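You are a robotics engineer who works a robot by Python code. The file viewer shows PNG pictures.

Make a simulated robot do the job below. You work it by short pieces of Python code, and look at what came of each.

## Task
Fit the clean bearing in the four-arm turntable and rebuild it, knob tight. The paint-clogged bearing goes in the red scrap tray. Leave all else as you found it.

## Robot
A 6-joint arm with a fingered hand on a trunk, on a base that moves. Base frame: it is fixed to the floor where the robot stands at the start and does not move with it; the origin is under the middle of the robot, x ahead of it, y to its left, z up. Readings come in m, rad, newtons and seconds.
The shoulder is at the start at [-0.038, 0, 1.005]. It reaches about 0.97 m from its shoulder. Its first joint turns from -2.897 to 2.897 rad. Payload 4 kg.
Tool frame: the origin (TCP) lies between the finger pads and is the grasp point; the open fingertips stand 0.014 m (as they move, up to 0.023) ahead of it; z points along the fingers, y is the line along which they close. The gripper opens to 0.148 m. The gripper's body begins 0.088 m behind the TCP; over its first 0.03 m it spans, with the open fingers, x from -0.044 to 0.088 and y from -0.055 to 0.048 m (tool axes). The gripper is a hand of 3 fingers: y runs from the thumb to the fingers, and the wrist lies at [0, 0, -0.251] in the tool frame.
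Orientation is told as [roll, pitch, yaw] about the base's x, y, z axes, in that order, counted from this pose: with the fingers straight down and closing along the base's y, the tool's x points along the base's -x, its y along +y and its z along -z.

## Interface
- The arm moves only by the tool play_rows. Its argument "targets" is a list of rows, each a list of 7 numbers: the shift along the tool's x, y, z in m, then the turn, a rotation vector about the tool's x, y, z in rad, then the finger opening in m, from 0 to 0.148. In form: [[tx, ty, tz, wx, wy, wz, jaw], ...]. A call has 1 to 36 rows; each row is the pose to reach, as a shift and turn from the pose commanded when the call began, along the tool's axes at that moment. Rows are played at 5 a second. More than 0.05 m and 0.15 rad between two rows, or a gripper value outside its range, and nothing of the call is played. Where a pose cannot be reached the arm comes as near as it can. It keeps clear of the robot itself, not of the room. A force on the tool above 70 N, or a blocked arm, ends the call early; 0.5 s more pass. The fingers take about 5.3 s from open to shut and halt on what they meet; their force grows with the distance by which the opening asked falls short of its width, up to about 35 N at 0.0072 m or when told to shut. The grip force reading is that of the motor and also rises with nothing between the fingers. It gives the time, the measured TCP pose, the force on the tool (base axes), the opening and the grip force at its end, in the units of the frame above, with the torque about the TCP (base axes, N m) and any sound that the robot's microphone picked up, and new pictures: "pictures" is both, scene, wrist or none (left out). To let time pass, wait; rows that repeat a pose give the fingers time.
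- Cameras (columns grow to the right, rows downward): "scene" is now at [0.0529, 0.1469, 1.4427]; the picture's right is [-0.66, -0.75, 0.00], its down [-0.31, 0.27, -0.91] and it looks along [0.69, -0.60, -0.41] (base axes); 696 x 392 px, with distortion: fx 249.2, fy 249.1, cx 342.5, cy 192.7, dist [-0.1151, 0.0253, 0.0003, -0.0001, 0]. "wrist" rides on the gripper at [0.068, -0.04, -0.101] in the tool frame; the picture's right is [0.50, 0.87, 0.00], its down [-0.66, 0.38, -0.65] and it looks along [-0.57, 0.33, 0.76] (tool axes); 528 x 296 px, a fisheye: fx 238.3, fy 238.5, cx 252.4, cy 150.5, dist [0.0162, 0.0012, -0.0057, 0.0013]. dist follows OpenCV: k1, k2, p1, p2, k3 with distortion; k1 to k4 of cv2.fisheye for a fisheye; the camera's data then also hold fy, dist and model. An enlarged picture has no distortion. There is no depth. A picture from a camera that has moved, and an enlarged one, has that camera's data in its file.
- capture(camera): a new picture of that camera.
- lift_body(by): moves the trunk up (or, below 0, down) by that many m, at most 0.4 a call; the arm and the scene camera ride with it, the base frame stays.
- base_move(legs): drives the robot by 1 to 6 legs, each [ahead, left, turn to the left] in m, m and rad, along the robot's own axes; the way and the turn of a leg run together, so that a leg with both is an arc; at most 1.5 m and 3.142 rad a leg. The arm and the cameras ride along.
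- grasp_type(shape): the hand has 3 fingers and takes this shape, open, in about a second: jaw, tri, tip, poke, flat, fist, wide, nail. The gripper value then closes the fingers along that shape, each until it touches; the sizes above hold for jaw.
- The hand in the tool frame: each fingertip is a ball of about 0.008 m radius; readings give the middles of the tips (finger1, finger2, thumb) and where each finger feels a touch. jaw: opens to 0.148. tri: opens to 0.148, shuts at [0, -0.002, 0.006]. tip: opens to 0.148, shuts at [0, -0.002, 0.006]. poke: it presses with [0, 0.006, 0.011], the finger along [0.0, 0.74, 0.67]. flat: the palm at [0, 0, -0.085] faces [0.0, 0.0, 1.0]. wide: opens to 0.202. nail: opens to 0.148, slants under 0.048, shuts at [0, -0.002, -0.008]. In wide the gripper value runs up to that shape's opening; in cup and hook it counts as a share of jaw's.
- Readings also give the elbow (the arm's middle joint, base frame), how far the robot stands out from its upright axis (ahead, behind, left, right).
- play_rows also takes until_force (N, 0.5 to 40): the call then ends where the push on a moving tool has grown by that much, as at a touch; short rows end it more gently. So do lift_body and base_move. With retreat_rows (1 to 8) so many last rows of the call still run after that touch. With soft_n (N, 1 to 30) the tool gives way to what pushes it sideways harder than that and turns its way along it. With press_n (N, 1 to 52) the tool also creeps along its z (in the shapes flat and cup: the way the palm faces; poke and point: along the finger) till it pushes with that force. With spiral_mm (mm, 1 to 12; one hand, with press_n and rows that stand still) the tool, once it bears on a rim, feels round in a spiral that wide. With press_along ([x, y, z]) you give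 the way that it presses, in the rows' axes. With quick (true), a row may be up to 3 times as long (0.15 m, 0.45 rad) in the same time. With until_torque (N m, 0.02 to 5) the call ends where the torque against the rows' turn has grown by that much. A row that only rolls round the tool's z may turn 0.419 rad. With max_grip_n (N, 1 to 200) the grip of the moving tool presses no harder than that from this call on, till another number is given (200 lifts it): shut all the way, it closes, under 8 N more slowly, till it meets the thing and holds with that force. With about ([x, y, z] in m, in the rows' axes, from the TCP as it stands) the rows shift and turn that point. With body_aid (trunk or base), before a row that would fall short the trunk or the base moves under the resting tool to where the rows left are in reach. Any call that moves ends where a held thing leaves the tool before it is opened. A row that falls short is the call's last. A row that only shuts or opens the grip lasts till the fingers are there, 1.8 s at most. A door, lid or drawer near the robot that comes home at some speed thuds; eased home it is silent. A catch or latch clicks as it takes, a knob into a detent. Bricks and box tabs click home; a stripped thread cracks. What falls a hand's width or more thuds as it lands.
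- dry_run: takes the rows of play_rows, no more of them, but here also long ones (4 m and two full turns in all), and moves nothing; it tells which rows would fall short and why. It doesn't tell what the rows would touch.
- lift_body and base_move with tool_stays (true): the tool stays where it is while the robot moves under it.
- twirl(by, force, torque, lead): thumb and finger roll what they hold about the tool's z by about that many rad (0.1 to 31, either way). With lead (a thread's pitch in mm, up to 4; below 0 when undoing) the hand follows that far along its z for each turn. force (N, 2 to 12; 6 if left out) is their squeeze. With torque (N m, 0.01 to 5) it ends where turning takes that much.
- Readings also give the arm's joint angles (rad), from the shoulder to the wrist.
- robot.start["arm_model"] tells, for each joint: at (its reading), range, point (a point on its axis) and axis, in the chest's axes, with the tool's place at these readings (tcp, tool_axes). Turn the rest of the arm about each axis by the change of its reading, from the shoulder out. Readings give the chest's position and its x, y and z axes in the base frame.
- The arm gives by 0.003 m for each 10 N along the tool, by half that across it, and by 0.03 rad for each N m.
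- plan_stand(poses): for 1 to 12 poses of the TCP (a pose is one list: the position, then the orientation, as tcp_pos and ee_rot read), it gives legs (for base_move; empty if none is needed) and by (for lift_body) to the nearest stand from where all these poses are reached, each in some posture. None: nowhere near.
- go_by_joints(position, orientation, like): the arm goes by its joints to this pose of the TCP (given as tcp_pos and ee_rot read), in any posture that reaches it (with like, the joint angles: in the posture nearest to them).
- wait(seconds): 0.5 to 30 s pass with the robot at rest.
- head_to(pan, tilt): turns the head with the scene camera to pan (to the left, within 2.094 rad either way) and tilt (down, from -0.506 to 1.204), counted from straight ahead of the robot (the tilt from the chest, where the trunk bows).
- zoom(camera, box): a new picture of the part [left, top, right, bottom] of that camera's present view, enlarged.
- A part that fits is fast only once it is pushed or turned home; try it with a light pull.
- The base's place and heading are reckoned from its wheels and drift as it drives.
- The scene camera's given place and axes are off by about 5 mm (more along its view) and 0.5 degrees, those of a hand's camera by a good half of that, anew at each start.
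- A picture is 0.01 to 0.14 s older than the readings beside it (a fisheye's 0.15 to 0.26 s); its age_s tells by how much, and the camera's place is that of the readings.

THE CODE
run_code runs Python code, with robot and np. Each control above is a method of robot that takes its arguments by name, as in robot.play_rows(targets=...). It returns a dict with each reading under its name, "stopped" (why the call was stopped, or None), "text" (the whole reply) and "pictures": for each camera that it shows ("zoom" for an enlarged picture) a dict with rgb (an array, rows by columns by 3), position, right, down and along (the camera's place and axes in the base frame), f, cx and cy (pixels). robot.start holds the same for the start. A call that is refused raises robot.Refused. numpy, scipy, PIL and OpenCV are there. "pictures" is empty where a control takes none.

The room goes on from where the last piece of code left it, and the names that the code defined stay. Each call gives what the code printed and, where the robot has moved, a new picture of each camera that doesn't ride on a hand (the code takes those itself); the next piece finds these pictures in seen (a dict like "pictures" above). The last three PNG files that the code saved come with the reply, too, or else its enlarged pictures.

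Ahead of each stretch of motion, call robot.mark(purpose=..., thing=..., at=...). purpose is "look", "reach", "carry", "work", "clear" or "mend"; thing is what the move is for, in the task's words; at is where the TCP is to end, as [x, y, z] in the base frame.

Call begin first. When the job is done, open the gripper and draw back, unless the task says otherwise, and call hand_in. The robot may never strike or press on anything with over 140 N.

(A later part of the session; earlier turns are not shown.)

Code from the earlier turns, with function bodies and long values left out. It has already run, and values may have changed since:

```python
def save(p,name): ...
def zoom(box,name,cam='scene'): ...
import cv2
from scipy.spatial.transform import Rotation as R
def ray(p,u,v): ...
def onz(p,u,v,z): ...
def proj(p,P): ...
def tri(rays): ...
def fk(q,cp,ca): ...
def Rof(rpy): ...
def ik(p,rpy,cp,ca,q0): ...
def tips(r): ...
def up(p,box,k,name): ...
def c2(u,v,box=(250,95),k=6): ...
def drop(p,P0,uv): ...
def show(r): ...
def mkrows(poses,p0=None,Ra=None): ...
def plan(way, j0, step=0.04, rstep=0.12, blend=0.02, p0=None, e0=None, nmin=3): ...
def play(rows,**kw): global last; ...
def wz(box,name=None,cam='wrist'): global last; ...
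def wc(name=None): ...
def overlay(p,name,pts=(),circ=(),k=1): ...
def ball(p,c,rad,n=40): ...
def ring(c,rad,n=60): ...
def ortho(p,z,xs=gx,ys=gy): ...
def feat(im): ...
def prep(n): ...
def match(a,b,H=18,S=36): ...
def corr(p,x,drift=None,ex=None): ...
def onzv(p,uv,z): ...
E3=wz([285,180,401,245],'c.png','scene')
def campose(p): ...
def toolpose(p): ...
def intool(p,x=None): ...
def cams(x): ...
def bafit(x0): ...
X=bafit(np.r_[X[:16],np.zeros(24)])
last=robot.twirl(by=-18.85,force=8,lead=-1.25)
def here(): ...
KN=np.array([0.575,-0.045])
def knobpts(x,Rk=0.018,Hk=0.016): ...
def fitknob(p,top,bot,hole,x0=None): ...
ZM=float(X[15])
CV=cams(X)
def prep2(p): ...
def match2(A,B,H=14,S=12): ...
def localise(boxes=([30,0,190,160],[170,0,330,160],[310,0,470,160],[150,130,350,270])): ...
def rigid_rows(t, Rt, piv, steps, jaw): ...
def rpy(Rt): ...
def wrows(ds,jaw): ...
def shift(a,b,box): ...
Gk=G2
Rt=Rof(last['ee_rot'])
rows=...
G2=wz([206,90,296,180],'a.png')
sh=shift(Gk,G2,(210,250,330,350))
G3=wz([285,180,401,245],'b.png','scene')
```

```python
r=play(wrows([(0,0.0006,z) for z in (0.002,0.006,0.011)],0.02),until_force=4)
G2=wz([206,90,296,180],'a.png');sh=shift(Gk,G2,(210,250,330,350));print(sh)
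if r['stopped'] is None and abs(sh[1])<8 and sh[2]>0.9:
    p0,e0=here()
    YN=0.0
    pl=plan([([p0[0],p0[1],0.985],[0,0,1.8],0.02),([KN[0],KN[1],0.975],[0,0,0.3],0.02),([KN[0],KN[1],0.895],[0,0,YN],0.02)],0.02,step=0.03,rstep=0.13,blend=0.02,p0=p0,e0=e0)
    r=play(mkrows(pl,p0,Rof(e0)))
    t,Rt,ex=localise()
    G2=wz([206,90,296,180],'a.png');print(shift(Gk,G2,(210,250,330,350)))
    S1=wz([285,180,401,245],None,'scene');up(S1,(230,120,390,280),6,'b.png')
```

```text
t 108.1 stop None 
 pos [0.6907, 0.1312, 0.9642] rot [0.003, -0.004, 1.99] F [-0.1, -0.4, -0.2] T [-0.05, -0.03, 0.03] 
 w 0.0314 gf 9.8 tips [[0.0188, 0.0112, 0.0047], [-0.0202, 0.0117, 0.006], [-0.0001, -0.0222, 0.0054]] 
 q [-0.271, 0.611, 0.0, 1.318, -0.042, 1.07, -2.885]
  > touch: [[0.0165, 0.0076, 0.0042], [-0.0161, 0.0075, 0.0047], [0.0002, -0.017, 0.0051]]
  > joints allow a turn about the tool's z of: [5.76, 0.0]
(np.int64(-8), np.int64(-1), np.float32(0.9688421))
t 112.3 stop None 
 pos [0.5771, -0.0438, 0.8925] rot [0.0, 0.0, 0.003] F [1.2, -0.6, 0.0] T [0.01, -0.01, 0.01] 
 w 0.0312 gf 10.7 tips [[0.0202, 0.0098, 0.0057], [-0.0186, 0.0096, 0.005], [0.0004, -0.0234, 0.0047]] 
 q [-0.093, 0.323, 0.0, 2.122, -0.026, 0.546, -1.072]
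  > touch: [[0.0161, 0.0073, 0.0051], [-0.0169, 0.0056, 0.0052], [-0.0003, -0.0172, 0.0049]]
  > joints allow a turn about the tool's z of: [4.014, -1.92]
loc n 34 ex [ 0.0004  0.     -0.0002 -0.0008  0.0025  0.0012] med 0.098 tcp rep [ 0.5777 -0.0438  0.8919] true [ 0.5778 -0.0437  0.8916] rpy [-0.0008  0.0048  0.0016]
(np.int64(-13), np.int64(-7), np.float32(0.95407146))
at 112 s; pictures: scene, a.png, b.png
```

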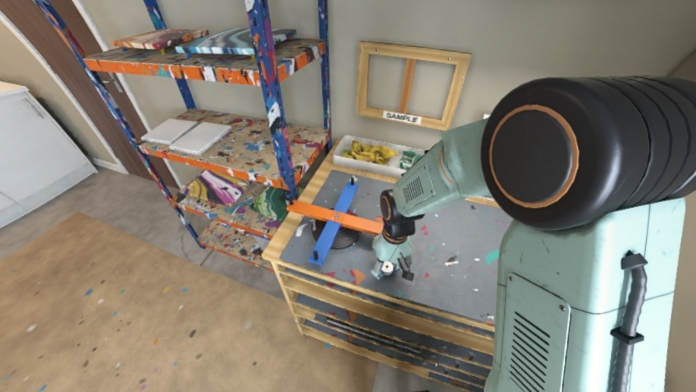

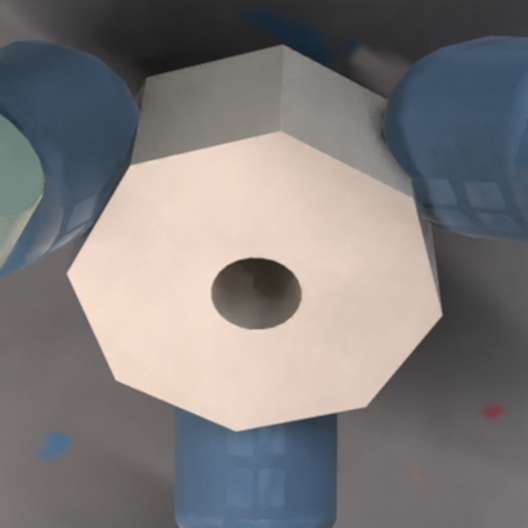

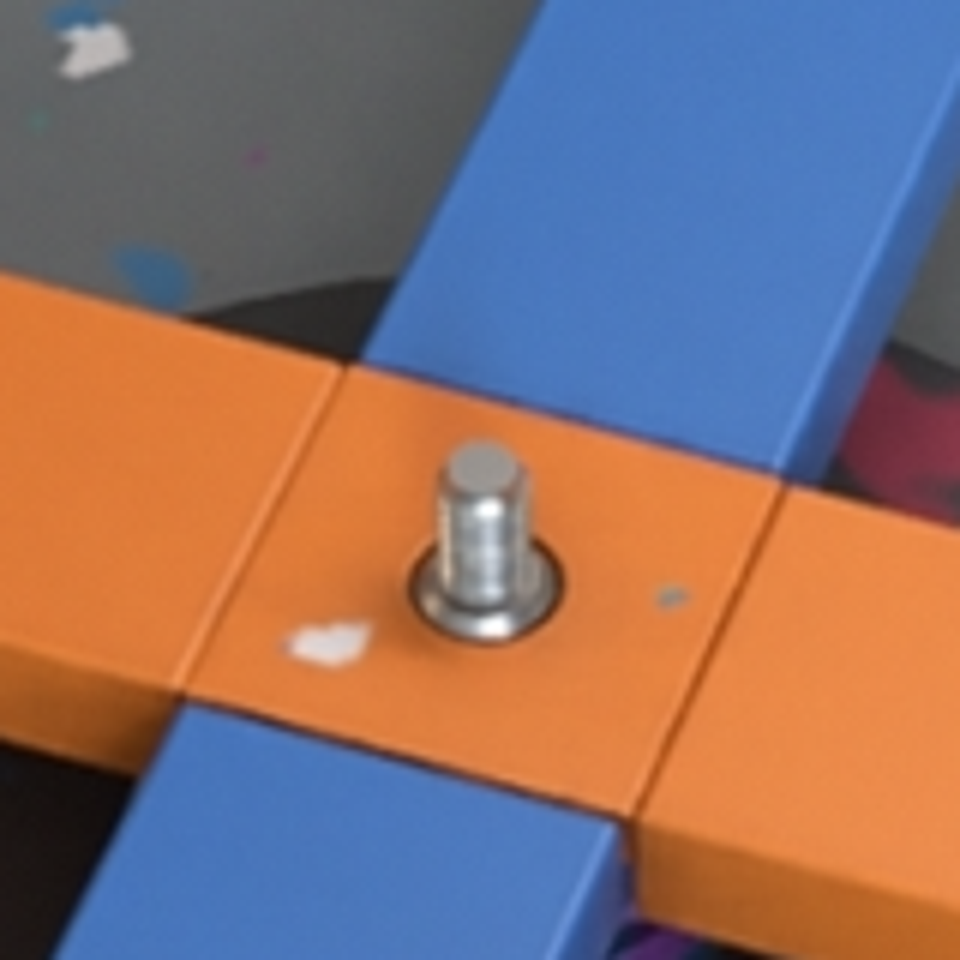

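```python
r=play(wrows([(0,0,-z) for z in (0.003,0.006,0.008,0.0095,0.011)],0.02),until_force=2)
t,Rt,ex=localise();KN_T=t.copy();KN_rep=np.array(last['tcp_pos'])
robot.mark(purpose='clear',thing='knob',at=[float(t[0]),float(t[1]),0.96])
r=play([[0,0,-0.001,0,0,0,0.02+0.01],[0,0,-0.001,0,0,0,0.052]])
G2=wz([206,90,296,180],'a.png')
S2=wz([258,172,428,290],'b.png','scene')
qs=corr(S1,X[:6])
c3=lambda u,v:c2(u,v,(230,120))
print('hole',onz(qs,*c3(487,587),0.9268),np.linalg.norm(onz(qs,*c3(408,588),0.9268)-onz(qs,*c3(566,584),0.9268)),'tip',onz(qs,*c3(483,466),0.9425))
Bq=np.array([onz(CV['A1'],*q,0.9268) for q in [(409,49),(366,41),(209,353),(265,366)]]);print('blue',Bq,Bq.mean(0))
dB=(Bq[0]+Bq[1]-Bq[2]-Bq[3]);print(np.arctan2(dB[1],dB[0]))
print('base rim',[onz(CV['A2'],*q,ZM+0.008) for q in [(163,230),(320,346),(460,250),(295,106)]])
```

```text
t 114.2 stop stopped in row 5: the force on the tool changed by as much as was asked; the commanded pose now lies on the row's line, as far along as the tool got 
 pos [0.5782, -0.0451, 0.8827] rot [0.002, -0.002, 0.003] F [0.0, -0.3, 0.9] T [0.0, -0.03, -0.01] 
 w 0.0318 gf 10.1 tips [[0.0202, 0.0098, 0.0057], [-0.0211, 0.01, 0.005], [-0.0006, -0.0216, 0.005]] 
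 q [-0.089, 0.342, 0.0, 2.126, -0.028, 0.522, -1.073]
  > touch: [[0.0156, 0.0071, 0.0051], [-0.0155, 0.0062, 0.0049], [-0.0007, -0.0183, 0.0066]]
  > joints allow a turn about the tool's z of: [4.014, -1.92]
  > stopped in row 5: the force on the tool changed by as much as was asked; the commanded pose now lies on the row's line, as far along as the tool got
loc n 28 ex [-0.0004  0.0005  0.0005 -0.0001 -0.0009 -0.0002] med 0.066 tcp rep [ 0.5788 -0.0453  0.8828] true [ 0.5786 -0.0448  0.8833] rpy [ 0.002  -0.0005  0.0028]
t 115.4 stop None 
 pos [0.5775, -0.044, 0.8854] rot [0.002, -0.002, 0.003] F [0.3, 0.3, -0.2] T [0.01, 0.02, -0.01] 
 w 0.0531 gf 0.0 tips [[0.0291, 0.0157, 0.0049], [-0.0291, 0.0157, 0.0045], [-0.0008, -0.0343, 0.0062]] 
 q [-0.089, 0.339, 0.0, 2.126, -0.026, 0.524, -1.073]
  > joints allow a turn about the tool's z of: [4.014, -1.92]
hole [0.6904 0.1298 0.9268] 0.013623038736743363 tip [0.6904 0.1299 0.9425]
blue [[0.8538 0.0981 0.9268]
 [0.8541 0.1373 0.9268]
 [0.5249 0.1604 0.9268]
 [0.5255 0.1216 0.9268]] [0.6896 0.1294 0.9268]
-0.07076452565719078
base rim [array([0.6609, 0.2047, 0.8774]), array([0.613 , 0.1033, 0.8774]), array([0.6899, 0.0478, 0.8774]), array([0.7662, 0.162 , 0.8774])]
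at 115 s; pictures: scene, a.png, b.png
```

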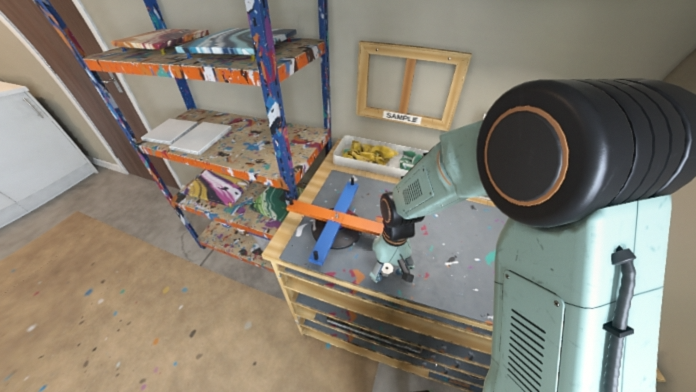

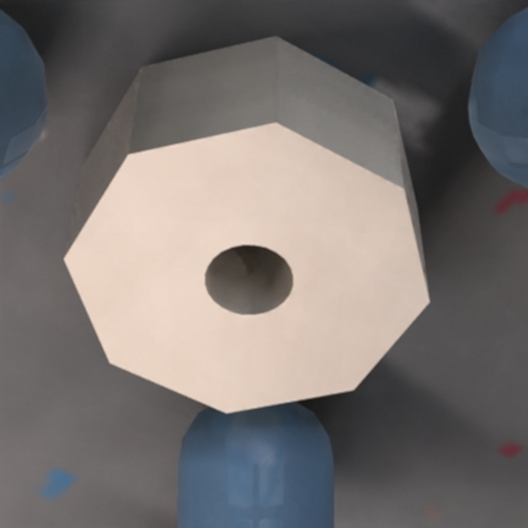

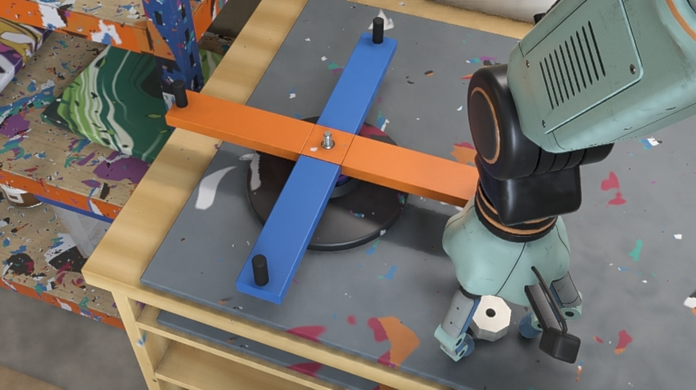

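```python
xk=fitknob(G2,dict(enumerate([(276,122),(403,187),(429,301),(355,390),(226,413),(110,363),(64,259),(128,154)])),{0:(275,37),7:(140,68)},(249,279.5))
t,Rt,ex=localise();KNOB=t+Rt@xk[:3];print('knob',KNOB)
PIN=np.array([0.6904,0.1299,0.9425])
YB=-0.071
def rz(a): return R.from_rotvec([0,0,a]).as_matrix()
GB=np.r_[PIN[:2],0.9272]+rz(YB)@[-0.069,0.0098,0];print(GB)
robot.mark(purpose='reach',thing='blue arm of the turntable, with the orange arm on it',at=GB.tolist())
def go(way,j0,t,Rt,step=0.03,rstep=0.12,blend=0.015,**kw):
    return play(mkrows(plan(way,j0,step=step,rstep=rstep,blend=blend,p0=t,e0=rpy(Rt)),t,Rt),**kw)
r=go([([t[0],t[1],0.965],[0,0,0],0.054),([GB[0],GB[1],0.975],[0,0,YB],0.067),([GB[0],GB[1],0.948],[0,0,YB],0.067)],0.052,t,Rt)
t,Rt,ex=localise()
G1=wc('a.png');G2=wz([130,50,370,250]);S2=wz([258,172,428,290],'c.png','scene')
tp=GB+np.array(last['fingertips'])@Rof([0,0,YB]).T
overlay(corr(G2,X[6:12],None,ex),'b.png',[ring(np.r_[c[:2],0.9268],0.009,30) for c in tp]+[ring(PIN,0.003,12)],k=2)
```

```text
knob top in tool [-0.0014 -0.0014 -0.0012] tilt [ 0.0038 -0.0083] ang -0.38705124319032375 rms 0.5572529193406577
loc n 33 ex [ 0.0003 -0.0001 -0.0011  0.0002 -0.     -0.0009] med 0.073 tcp rep [ 0.5783 -0.0446  0.8853] true [ 0.5786 -0.0447  0.8842] rpy [ 0.0019 -0.0017  0.0016]
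knob [ 0.58   -0.046   0.8854]
[0.6223 0.1446 0.9272]
t 118.3 stop None 
 pos [0.6215, 0.1442, 0.9479] rot [-0.002, 0.006, -0.073] F [1.0, -0.4, 0.7] T [-0.04, 0.01, 0.0] 
 w 0.0662 gf 0.0 tips [[0.0361, 0.0202, 0.0056], [-0.0361, 0.0203, 0.0067], [-0.0003, -0.0408, 0.0053]] 
 q [-0.365, 0.527, 0.0, 1.536, -0.063, 0.944, -0.714]
  > joints allow a turn about the tool's z of: [3.665, -2.269]
loc n 69 ex [-0.0008  0.0001  0.0004  0.0003 -0.0015 -0.0015] med 0.122 tcp rep [0.6227 0.1429 0.948 ] true [0.6221 0.1429 0.9486] rpy [-0.0025  0.0065 -0.0712]
at 118 s; pictures: scene, a.png, c.png, b.png
```

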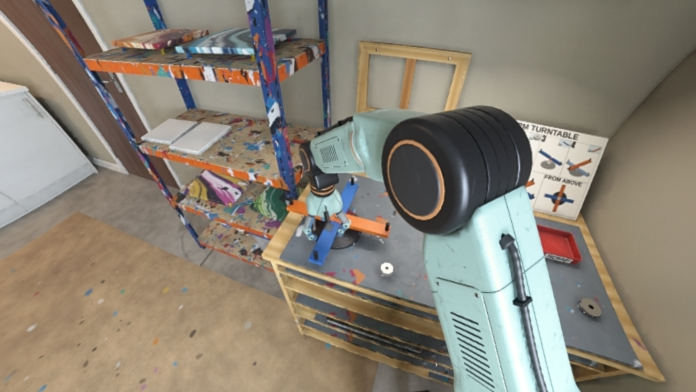

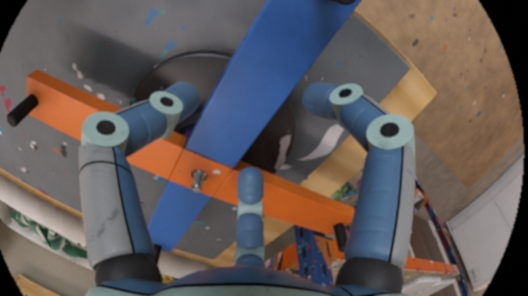

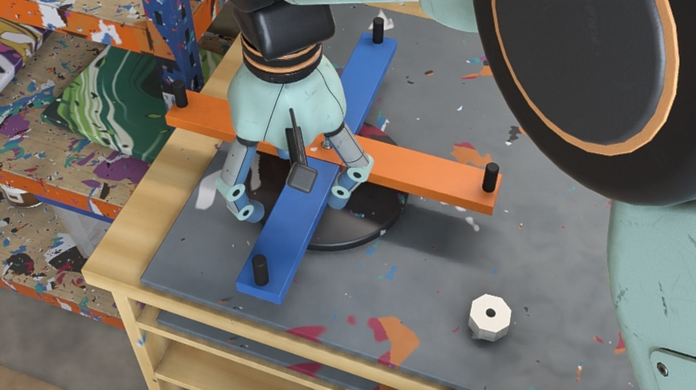

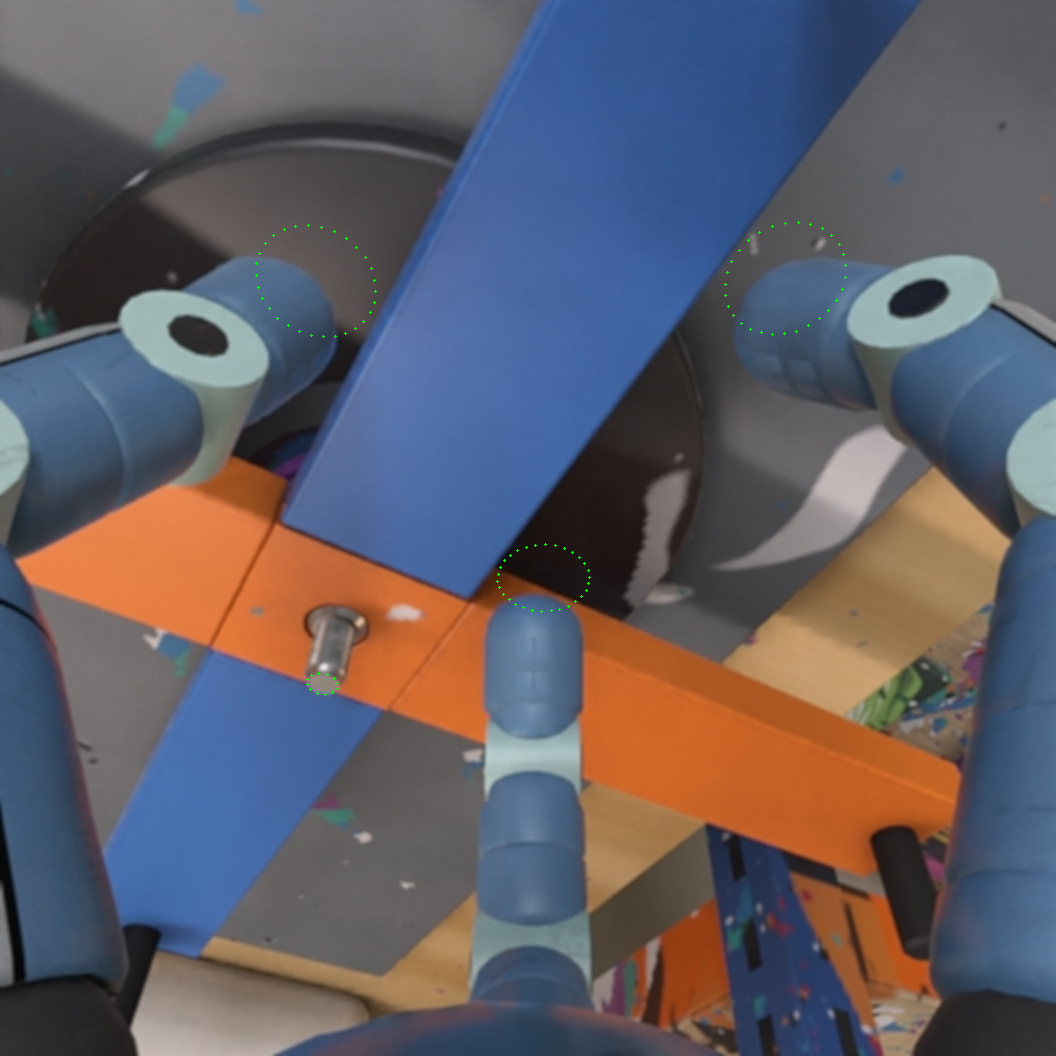

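```python
r=play(mkrows([(np.r_[GB[:2]+[0,0.0003],z],[0,0,YB],0.067) for z in (0.944,0.937,0.931,0.9272)],t,Rt),until_force=4)
t,Rt,ex=localise()
if r['stopped'] is None and 'touch' not in r['text']:
    r=play([[0,0,0,0,0,0,0.04]]*2,max_grip_n=25)
    t,Rt,ex=localise()
G1=wc('a.png');Gc=wz([130,50,370,250],'b.png');S3=wz([258,172,428,290],'c.png','scene')
```

```text
t 119.6 stop None 
 pos [0.6223, 0.1455, 0.9279] rot [0.002, -0.003, -0.07] F [-0.3, -0.4, 0.6] T [0.03, -0.04, 0.04] 
 w 0.0662 gf 0.1 tips [[0.0361, 0.0202, 0.0056], [-0.0345, 0.0196, 0.0062], [-0.0003, -0.0408, 0.0053]] 
 q [-0.367, 0.557, 0.0, 1.55, -0.072, 0.894, -0.705]
  > touch: [-, [-0.0485, 0.0248, 0.0004], -]
  > joints allow a turn about the tool's z of: [3.665, -2.269]
loc n 55 ex [ 0.0003  0.0006  0.0002  0.0026 -0.0015  0.0004] med 0.139 tcp rep [0.623  0.144  0.9279] true [0.6234 0.1448 0.9283] rpy [ 0.0018 -0.0042 -0.0702]
at 120 s; pictures: scene, a.png, b.png, c.png
```

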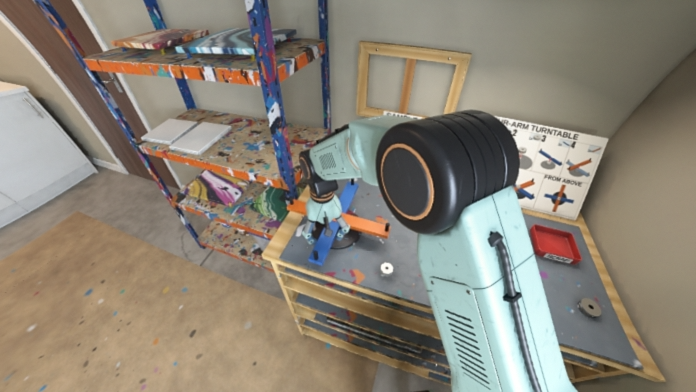

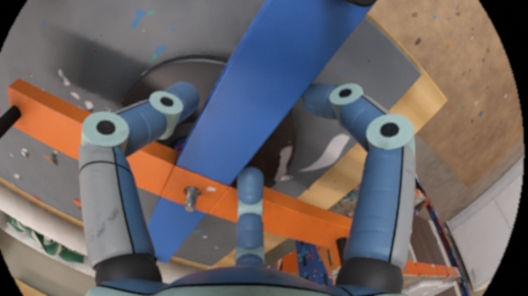

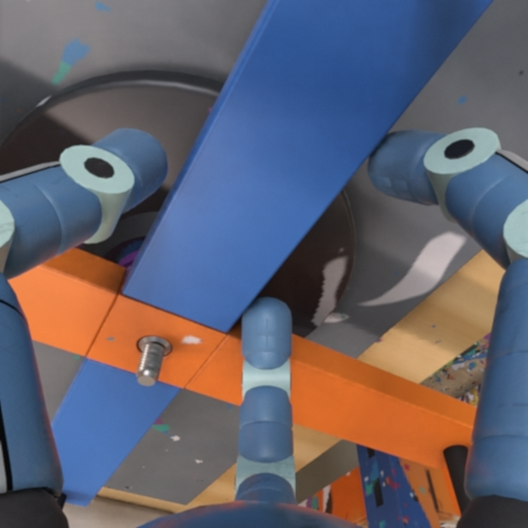

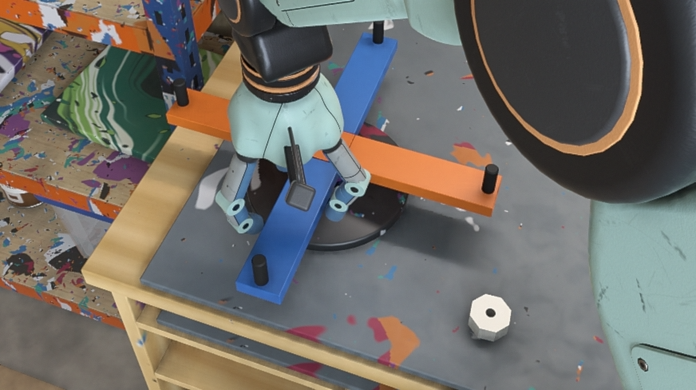

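```python
r=play([[0.002,0,0.0003,0,0,0,0.067],[0.002,0,0.001,0,0,0,0.062],[0.002,0,0.001,0,0,0,0.04],[0.002,0,0.001,0,0,0,0.04]],max_grip_n=25)
t,Rt,ex=localise()
G1=wc('a.png');Gc=wz([130,50,370,250],'b.png');S3=wz([258,172,428,290],'c.png','scene')
```

```text
t 121.5 stop None 
 pos [0.6202, 0.1473, 0.9261] rot [0.0, -0.003, -0.068] F [-0.4, 0.6, 0.4] T [-0.08, 0.01, 0.06] 
 w 0.0439 gf 23.4 tips [[0.0086, 0.0138, 0.0007], [-0.0085, 0.014, 0.0008], [-0.0001, -0.0358, 0.0053]] 
 q [-0.372, 0.557, 0.0, 1.555, -0.073, 0.888, -0.698]
  > mean force: [-0.08, 0.17, 0.35]
  > touch: [[0.0082, 0.0079, 0.0028], [-0.009, 0.0087, 0.0033], [0.0002, -0.032, 0.0048]]
  > joints allow a turn about the tool's z of: [3.665, -2.269]
loc n 54 ex [-0.0001  0.0004 -0.0003  0.0009 -0.001   0.0002] med 0.108 tcp rep [0.6207 0.146  0.9256] true [0.6207 0.1465 0.9254] rpy [ 0.0004 -0.0028 -0.0708]
at 121 s; pictures: scene, a.png, b.png, c.png
```

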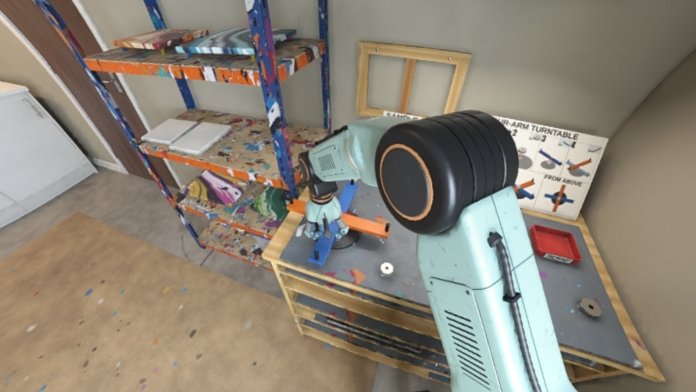

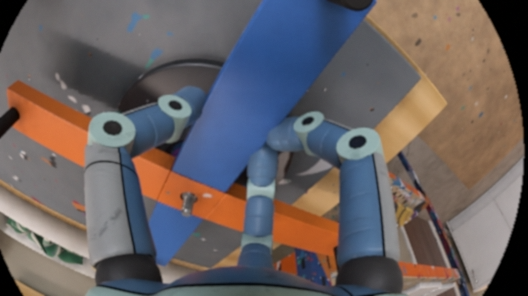

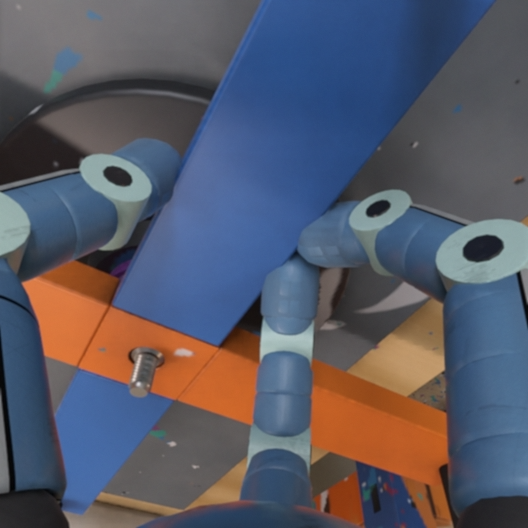

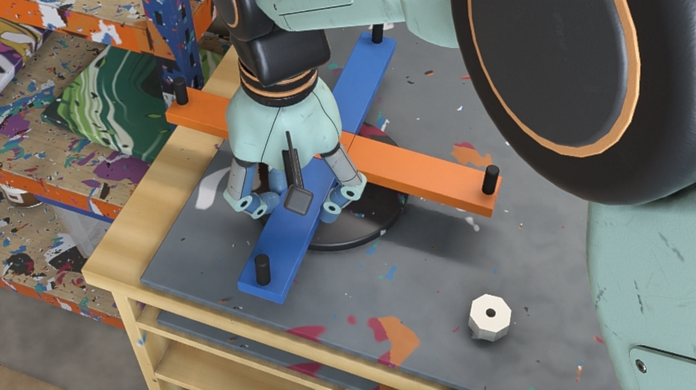

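```python
robot.mark(purpose='carry',thing='blue and orange arms of the turntable',at=[0.6207,0.1465,0.932])
TG=t.copy();exG=ex.copy()
r=play(wrows([(0,0,z) for z in (0.002,0.004,0.006,0.006,0.006)],0.04),until_force=8)
t,Rt,ex=localise()
G1=wc('a.png');Gc2=wz([130,50,370,250],'b.png');S4=wz([258,172,428,290],'c.png','scene')
def subshift(a,b,box,S=25):
    l,t_,r_,b_=box;H,W=b['rgb'].shape[:2];l0,t0=max(0,l-S),max(0,t_-S)
    c=cv2.matchTemplate(b['rgb'][t0:min(H,b_+S),l0:min(W,r_+S)],a['rgb'][t_:b_,l:r_],cv2.TM_CCOEFF_NORMED);i,j=np.unravel_index(c.argmax(),c.shape)
    sub=lambda v:0.5*(v[0]-v[2])/(v[0]-2*v[1]+v[2]) if len(v)==3 else 0
    return np.array([j+l0-l+sub(c[i,j-1:j+2]),i+t0-t_+sub(c[i-1:i+2,j]),c.max()])
for n,b in [('far peg',(368,12,388,45)),('near peg',(250,250,275,288)),('left peg',(172,76,192,110)),('right peg',(480,160,502,195))]: print(n,subshift(S3,S4,b))
```

```text
t 122.6 stop None 
 pos [0.6199, 0.1481, 0.9311] rot [0.002, -0.001, -0.069] F [-0.8, 1.6, -1.7] T [0.02, 0.04, 0.08] 
 w 0.0452 gf 24.1 tips [[0.0082, 0.0122, 0.0014], [-0.0113, 0.0125, 0.002], [-0.0005, -0.0374, 0.006]] 
 q [-0.372, 0.548, 0.0, 1.552, -0.07, 0.901, -0.703]
  > mean force: [0.09, 1.4, -1.22]
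  > touch: [[0.0089, 0.007, 0.0036], [-0.0101, 0.0072, 0.0037], [0.0003, -0.0325, 0.0057]]
  > joints allow a turn about the tool's z of: [3.665, -2.269]
loc n 62 ex [ 0.0004 -0.0003  0.0006  0.0001 -0.002   0.0003] med 0.099 tcp rep [0.6199 0.1475 0.9302] true [0.6205 0.1473 0.931 ] rpy [ 0.0024 -0.0014 -0.0683]
far peg [ 0.11   -1.2123  0.9015]
near peg [ 1.7458 -7.3085  0.9642]
left peg [-0.3214  0.238   0.9641]
right peg [ 1.2506 -2.2927  0.961 ]
at 123 s; pictures: scene, a.png, b.png, c.png
```

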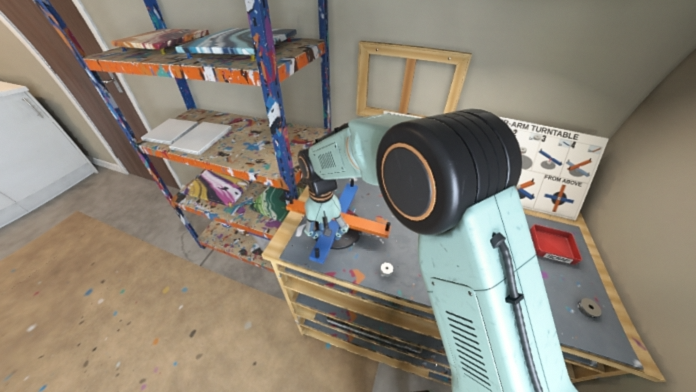

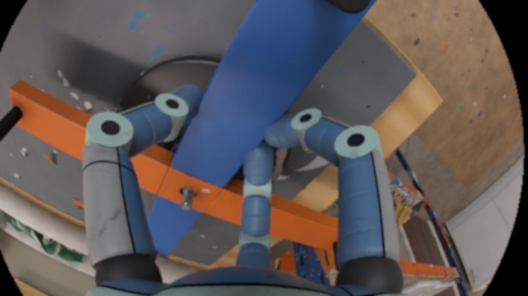

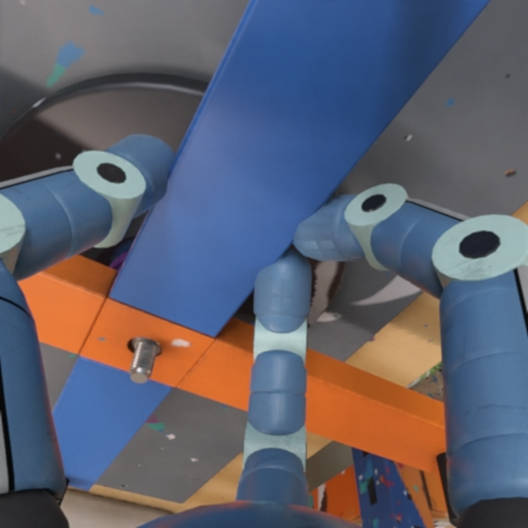

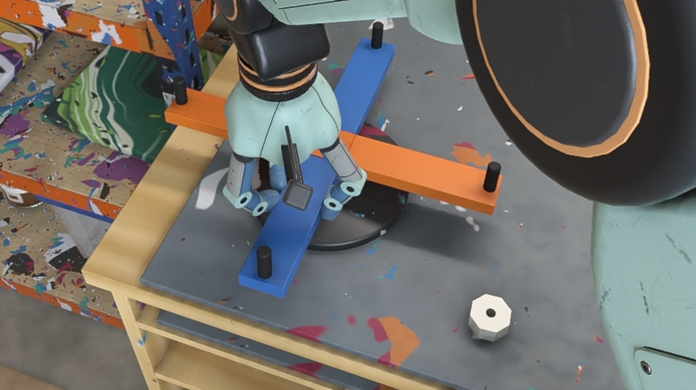

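```python
YC=YB-np.pi/4
GC=np.r_[PIN[:2],0.9255]+rz(YB)@[-0.0145,-0.0145,0];print(GC)
robot.mark(purpose='mend',thing='blue and orange arms of the turntable',at=GC.tolist())
pb=np.array([t[0]-0.0003,t[1]-0.0008,0.9258])
pl=[((t+pb)/2,rpy(Rt),0.04),(pb,rpy(Rt),0.04),(pb,rpy(Rt),0.066)]
pl+=plan([([pb[0],pb[1],0.95],[0,0,YB],0.067),([pb[0]+0.005,pb[1]-0.002,0.972],[0,0,YB-0.05],0.08),([GC[0],GC[1],0.972],[0,0,YC+0.05],0.108),([GC[0],GC[1],0.947],[0,0,YC],0.112)],0.066,step=0.02,rstep=0.11,blend=0.008,p0=pb,e0=rpy(Rt))
r=play(mkrows(pl,t,Rt))
t,Rt,ex=localise()
G1=wc('a.png');G2=wz([130,40,400,250]);S5=wz([258,172,428,290],'c.png','scene')
for n,b in [('near peg',(250,250,275,288)),('left peg',(172,76,192,110)),('right peg',(480,160,502,195)),('base',(240,150,275,200)),('base2',(340,205,390,250))]: print(n,subshift(S2,S5,b))
tp=GC+np.array(last['fingertips'])@Rof([0,0,YC]).T
overlay(corr(G2,X[6:12],None,ex),'b.png',[ring(np.r_[c[:2],0.9268],0.009,30) for c in tp]+[ring(PIN,0.003,12)],k=2)
```

```text
[0.6749 0.1165 0.9255]
t 126.6 stop None 
 pos [0.6746, 0.1162, 0.9495] rot [-0.002, 0.003, -0.859] F [0.3, -0.4, 0.4] T [0.02, 0.03, -0.01] 
 w 0.1124 gf 0.0 tips [[0.0554, 0.0312, 0.0059], [-0.0557, 0.032, 0.0066], [0.0004, -0.0634, 0.0061]] 
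 q [-0.267, 0.574, 0.0, 1.435, -0.047, 0.986, -0.033]
  > joints allow a turn about the tool's z of: [2.967, -2.967]
loc n 77 ex [ 0.0013  0.0015  0.0004  0.0009  0.0001 -0.    ] med 0.089 tcp rep [0.6742 0.1152 0.9486] true [0.6755 0.1169 0.9489] rpy [ 0.0007  0.0022 -0.8584]
near peg [9.2554 3.6431 0.975 ]
left peg [-1.9955  4.4119  0.8946]
right peg [ 1.5191 -4.2941  0.9631]
base [-0.0128  1.9398  0.71  ]
base2 [0.0958 0.1274 0.8509]
at 127 s; pictures: scene, a.png, c.png, b.png
```

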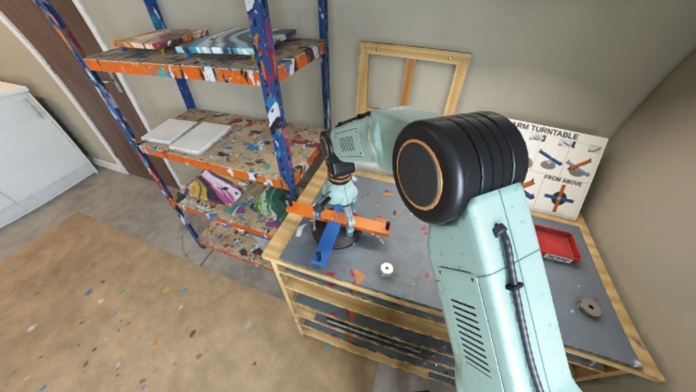

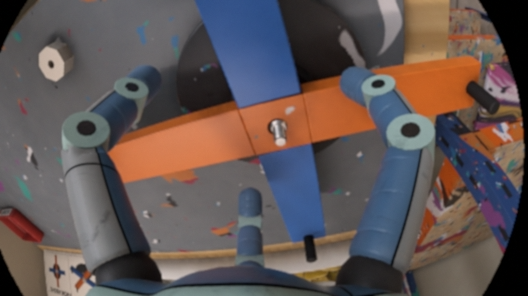

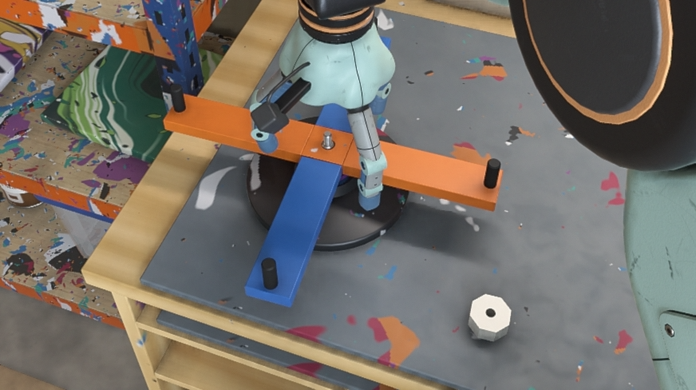

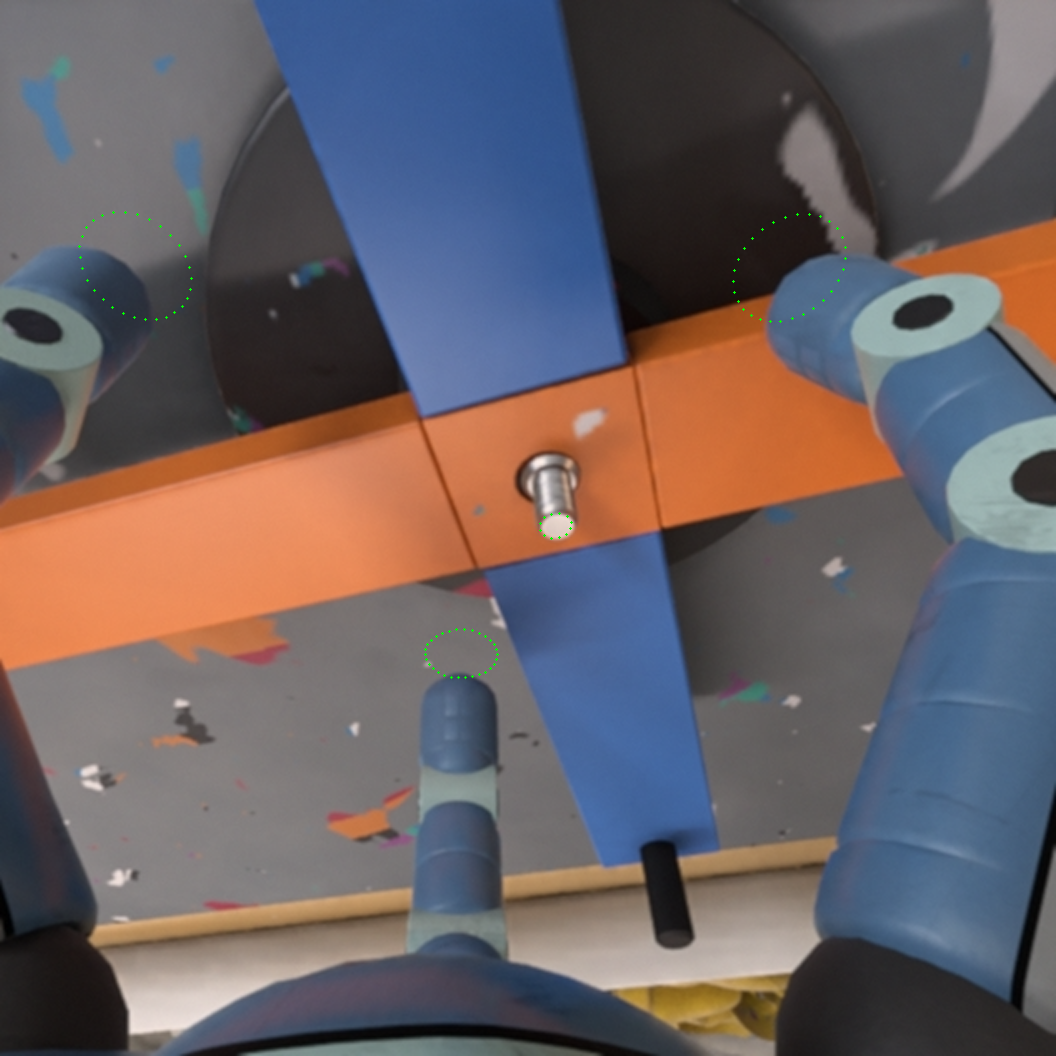

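```python
q=corr(G2,X[6:12],None,ex);h=lambda u,v,z=0.9268:onz(q,(u+.5)/2-.5,(v+.5)/2-.5,z)
ang=lambda a,b:np.arctan2(b[1]-a[1],b[0]-a[0])
a1=ang(h(254,0),h(604,866));a2=ang(h(557,0),h(719,848));a3=ang(h(0,533),h(1055,258))-np.pi/2;a4=ang(h(10,667),h(895,477))-np.pi/2
print(a1,a2,a3,a4)
YB=np.mean([a1,a2,a3,a4]);YC=YB-np.pi/4
GC=np.r_[PIN[:2],0.9255]+rz(YB)@[-0.0147,-0.0147,0];print(GC,YC)
r=play(mkrows([(np.r_[GC[:2],z],[0,0,YC],0.112) for z in (0.945,0.938,0.93,0.9255)],t,Rt),until_force=4)
t,Rt,ex=localise()
if r['stopped'] is None:
    r=play([[0,0,0,0,0,0,0.06]],max_grip_n=6)
G1=wc('a.png');Gc=wz([130,40,400,250],'b.png');S3=wz([258,172,428,290],'c.png','scene')
```

```text
-0.02240854549864196 -0.02532705039399714 -0.037332176354258895 -0.04342190520671663
[0.6752 0.1157 0.9255] -0.8175205827608519
t 128.1 stop None 
 pos [0.6728, 0.1147, 0.9251] rot [0.0, 0.001, -0.82] F [-0.2, 0.1, -0.7] T [-0.04, 0.05, -0.03] 
 w 0.1124 gf 0.1 tips [[0.0554, 0.0312, 0.0059], [-0.0557, 0.032, 0.0066], [0.0004, -0.0634, 0.0061]] 
 q [-0.264, 0.602, 0.0, 1.461, -0.047, 0.932, -0.077]
  > joints allow a turn about the tool's z of: [2.967, -2.793]
loc n 62 ex [ 0.0006  0.0015 -0.0008 -0.      0.0001 -0.0002] med 0.093 tcp rep [0.674  0.1133 0.9254] true [0.6747 0.1148 0.9246] rpy [ 0.0008  0.0022 -0.8181]
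t 133.3 stop None 
 pos [0.6748, 0.1178, 0.9258] rot [0.002, 0.001, -0.82] F [2.7, 3.7, -0.7] T [0.0, -0.01, 0.04] 
 w 0.0651 gf 6.3 tips [[0.0377, 0.0195, 0.0057], [-0.0365, 0.0195, 0.0065], [-0.001, -0.0381, 0.0051]] 
 q [-0.265, 0.604, 0.0, 1.457, -0.047, 0.932, -0.075]
  > mean force: [1.97, 2.17, -0.45]
  > touch: [[0.0328, 0.0184, 0.006], [-0.032, 0.0173, 0.0064], -]
  > joints allow a turn about the tool's z of: [2.967, -2.793]
at 133 s; pictures: scene, a.png, b.png, c.png
```

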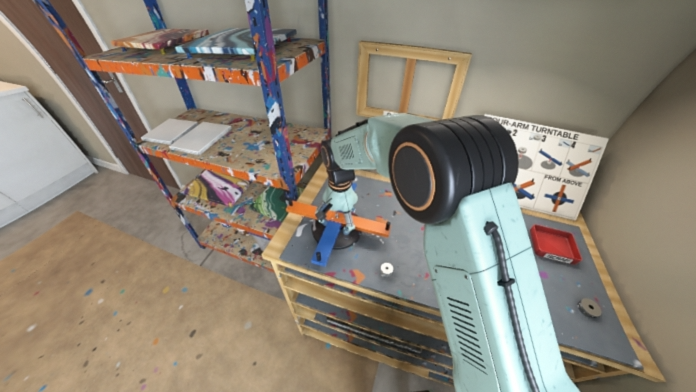

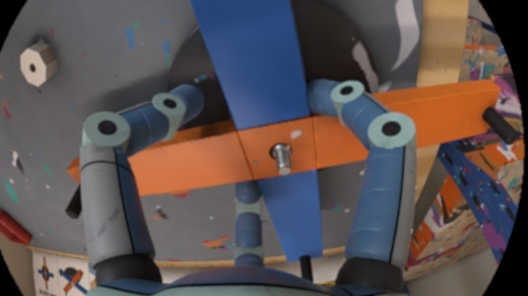

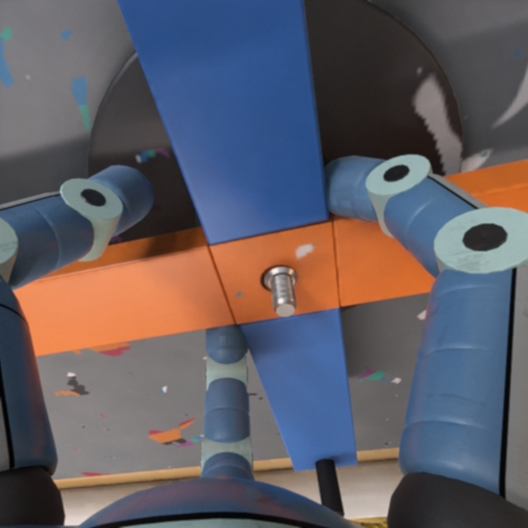

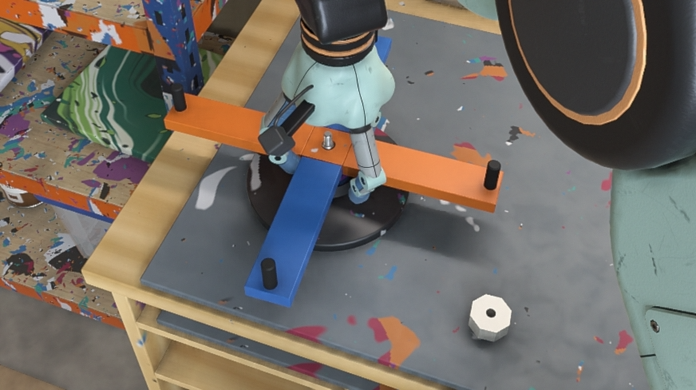

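```python
r=play([[0,0,0,0,0,0,0.0]],max_grip_n=9)
t,Rt,ex=localise()
G1=wc('a.png');Gc=wz([130,40,400,250],'b.png');S3=wz([258,172,428,290],'c.png','scene')
```

```text
t 138.5 stop None 
 pos [0.6751, 0.1182, 0.9256] rot [0.001, 0.002, -0.816] F [2.7, 4.0, -1.5] T [0.0, 0.05, 0.03] 
 w 0.063 gf 8.8 tips [[0.0369, 0.0191, 0.0066], [-0.0362, 0.0185, 0.0057], [0.0004, -0.0344, 0.0039]] 
 q [-0.265, 0.604, 0.0, 1.456, -0.047, 0.932, -0.077]
  > mean force: [3.27, 3.68, -1.25]
  > touch: [[0.0336, 0.0177, 0.0059], [-0.0318, 0.0168, 0.006], -]
  > joints allow a turn about the tool's z of: [2.967, -2.793]
loc n 61 ex [ 0.0007  0.0007 -0.0012  0.0002 -0.0015 -0.0003] med 0.089 tcp rep [0.675  0.1158 0.9254] true [0.6759 0.1165 0.9243] rpy [ 0.004   0.0021 -0.8172]
at 144 s; pictures: scene, a.png, b.png, c.png
```

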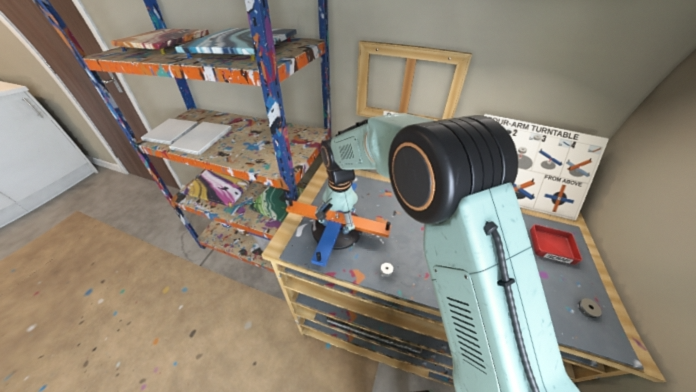

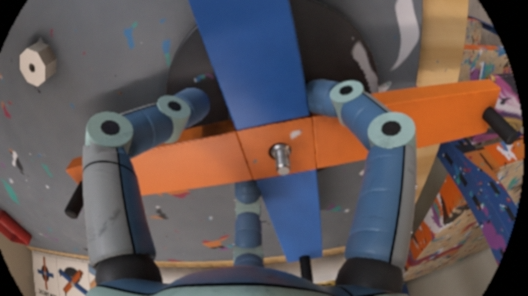

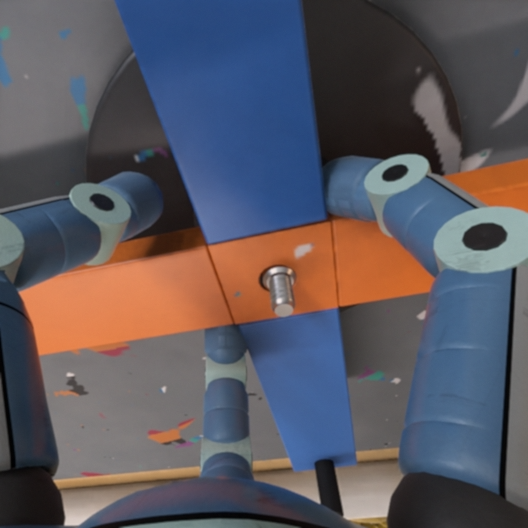

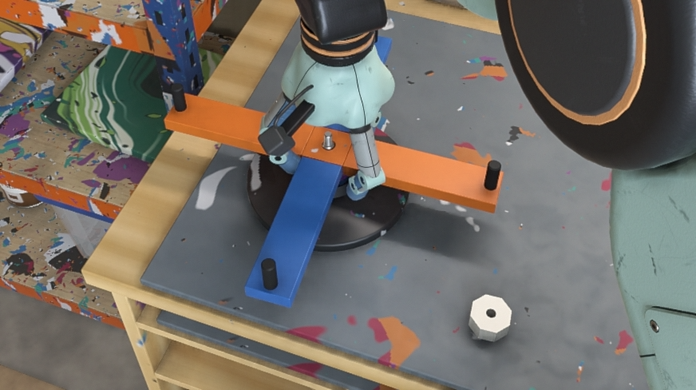

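```python
r=play([[0,y,0,0,0,0,0.0] for y in (0.003,0.005,0.007,0.008,0.008,0.008)],max_grip_n=26)
G1=wc('a.png');Gc=wz([130,40,400,250],'b.png');S4=wz([258,172,428,290],'c.png','scene')
t,Rt,ex=localise()
PEGS=[('near peg',(257,255,282,292)),('left peg',(170,80,190,114)),('right peg',(482,156,504,191))]
for n,b in PEGS+[('base2',(330,228,380,255))]: print(n,subshift(S5,S4,b))
```

```text
t 147.3 stop None 
 pos [0.6789, 0.1218, 0.9241] rot [0.002, 0.0, -0.82] F [1.6, 2.1, -0.4] T [0.04, 0.0, 0.0] 
 w 0.0551 gf 25.9 tips [[0.0361, 0.0129, 0.0046], [-0.0347, 0.0129, 0.0049], [0.0002, -0.0241, 0.0006]] 
 q [-0.265, 0.621, 0.0, 1.426, -0.047, 0.949, -0.075]
  > mean force: [1.86, 2.41, 0.22]
  > touch: [[0.0319, 0.0114, 0.0047], [-0.0313, 0.0108, 0.0045], [-0.0013, -0.0194, 0.0009]]
  > joints allow a turn about the tool's z of: [2.967, -2.793]
loc n 57 ex [-0.0001  0.0007  0.0006  0.0014 -0.0023  0.0001] med 0.126 tcp rep [0.6798 0.1197 0.9232] true [0.6799 0.1206 0.9239] rpy [ 0.0019  0.0026 -0.8175]
near peg [1.1347 0.6102 0.9858]
left peg [0.2702 0.2695 0.9808]
right peg [ 0.596  -0.195   0.9762]
base2 [1.0913 0.2166 0.9701]
at 147 s; pictures: scene, a.png, b.png, c.png
```

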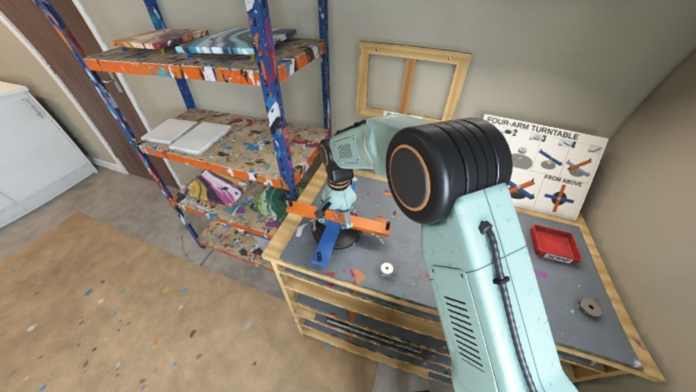

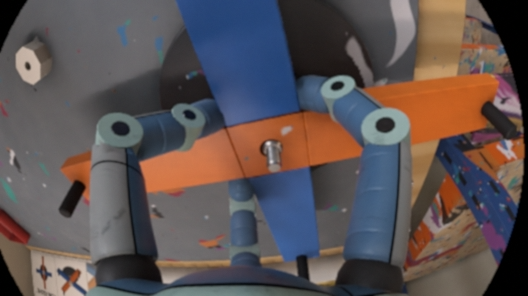

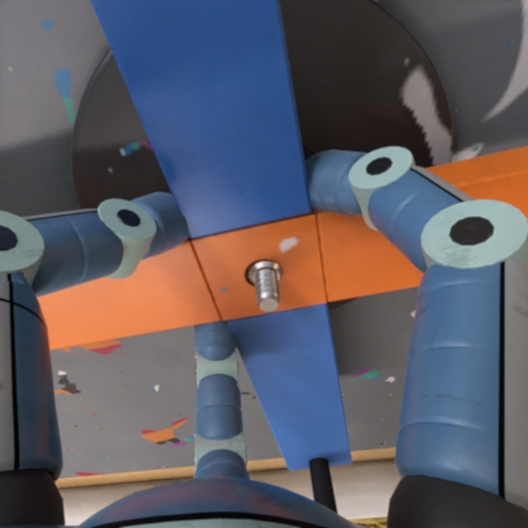

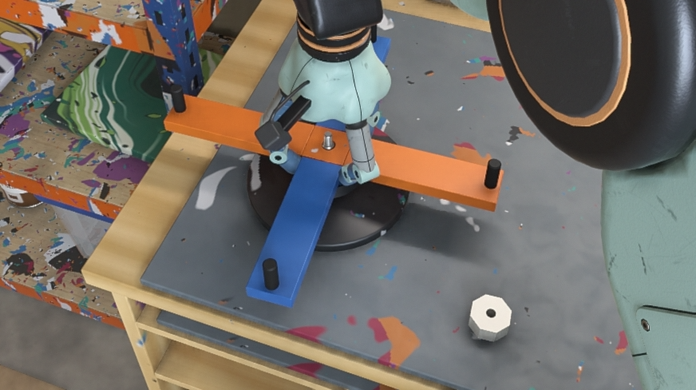

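```python
robot.mark(purpose='carry',thing='blue and orange arms of the turntable',at=[0.69,-0.20,0.882])
r=play([[0,y,-z,0,0,0,0.0] for y,z in [(0.0012,0.0005),(0.0022,0.002),(0.0022,0.005),(0.0022,0.008),(0.0022,0.010)]],until_force=10)
G1=wc('a.png');Gc=wz([130,40,400,250],'b.png');S4=wz([258,172,428,290],'c.png','scene')
t,Rt,ex=localise()
for n,b in PEGS+[('base2',(330,228,380,255))]: print(n,subshift(S5,S4,b))
```

```text
t 148.8 stop None 
 pos [0.6805, 0.1224, 0.9324] rot [-0.002, 0.001, -0.817] F [-2.5, -0.4, -4.2] T [-0.06, 0.04, 0.01] 
 w 0.0554 gf 26.4 tips [[0.0362, 0.0125, 0.0045], [-0.0349, 0.0115, 0.0056], [0.0002, -0.0241, 0.0006]] 
 q [-0.267, 0.618, 0.0, 1.403, -0.047, 0.977, -0.075]
  > touch: [[0.0317, 0.0122, 0.0058], [-0.0308, 0.0107, 0.005], [-0.0008, -0.0201, 0.0011]]
  > joints allow a turn about the tool's z of: [2.967, -2.793]
loc n 56 ex [ 0.0009  0.0012 -0.      0.0017 -0.0007  0.0011] med 0.121 tcp rep [0.6806 0.1205 0.933 ] true [0.6817 0.122  0.933 ] rpy [-0.0006  0.0022 -0.8169]
near peg [-0.5624 -8.0109  0.9751]
left peg [-1.2363 -5.9481  0.924 ]
right peg [ 0.6493 -8.8167  0.9474]
base2 [0.6877 0.0746 0.9772]
at 149 s; pictures: scene, a.png, b.png, c.png
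```

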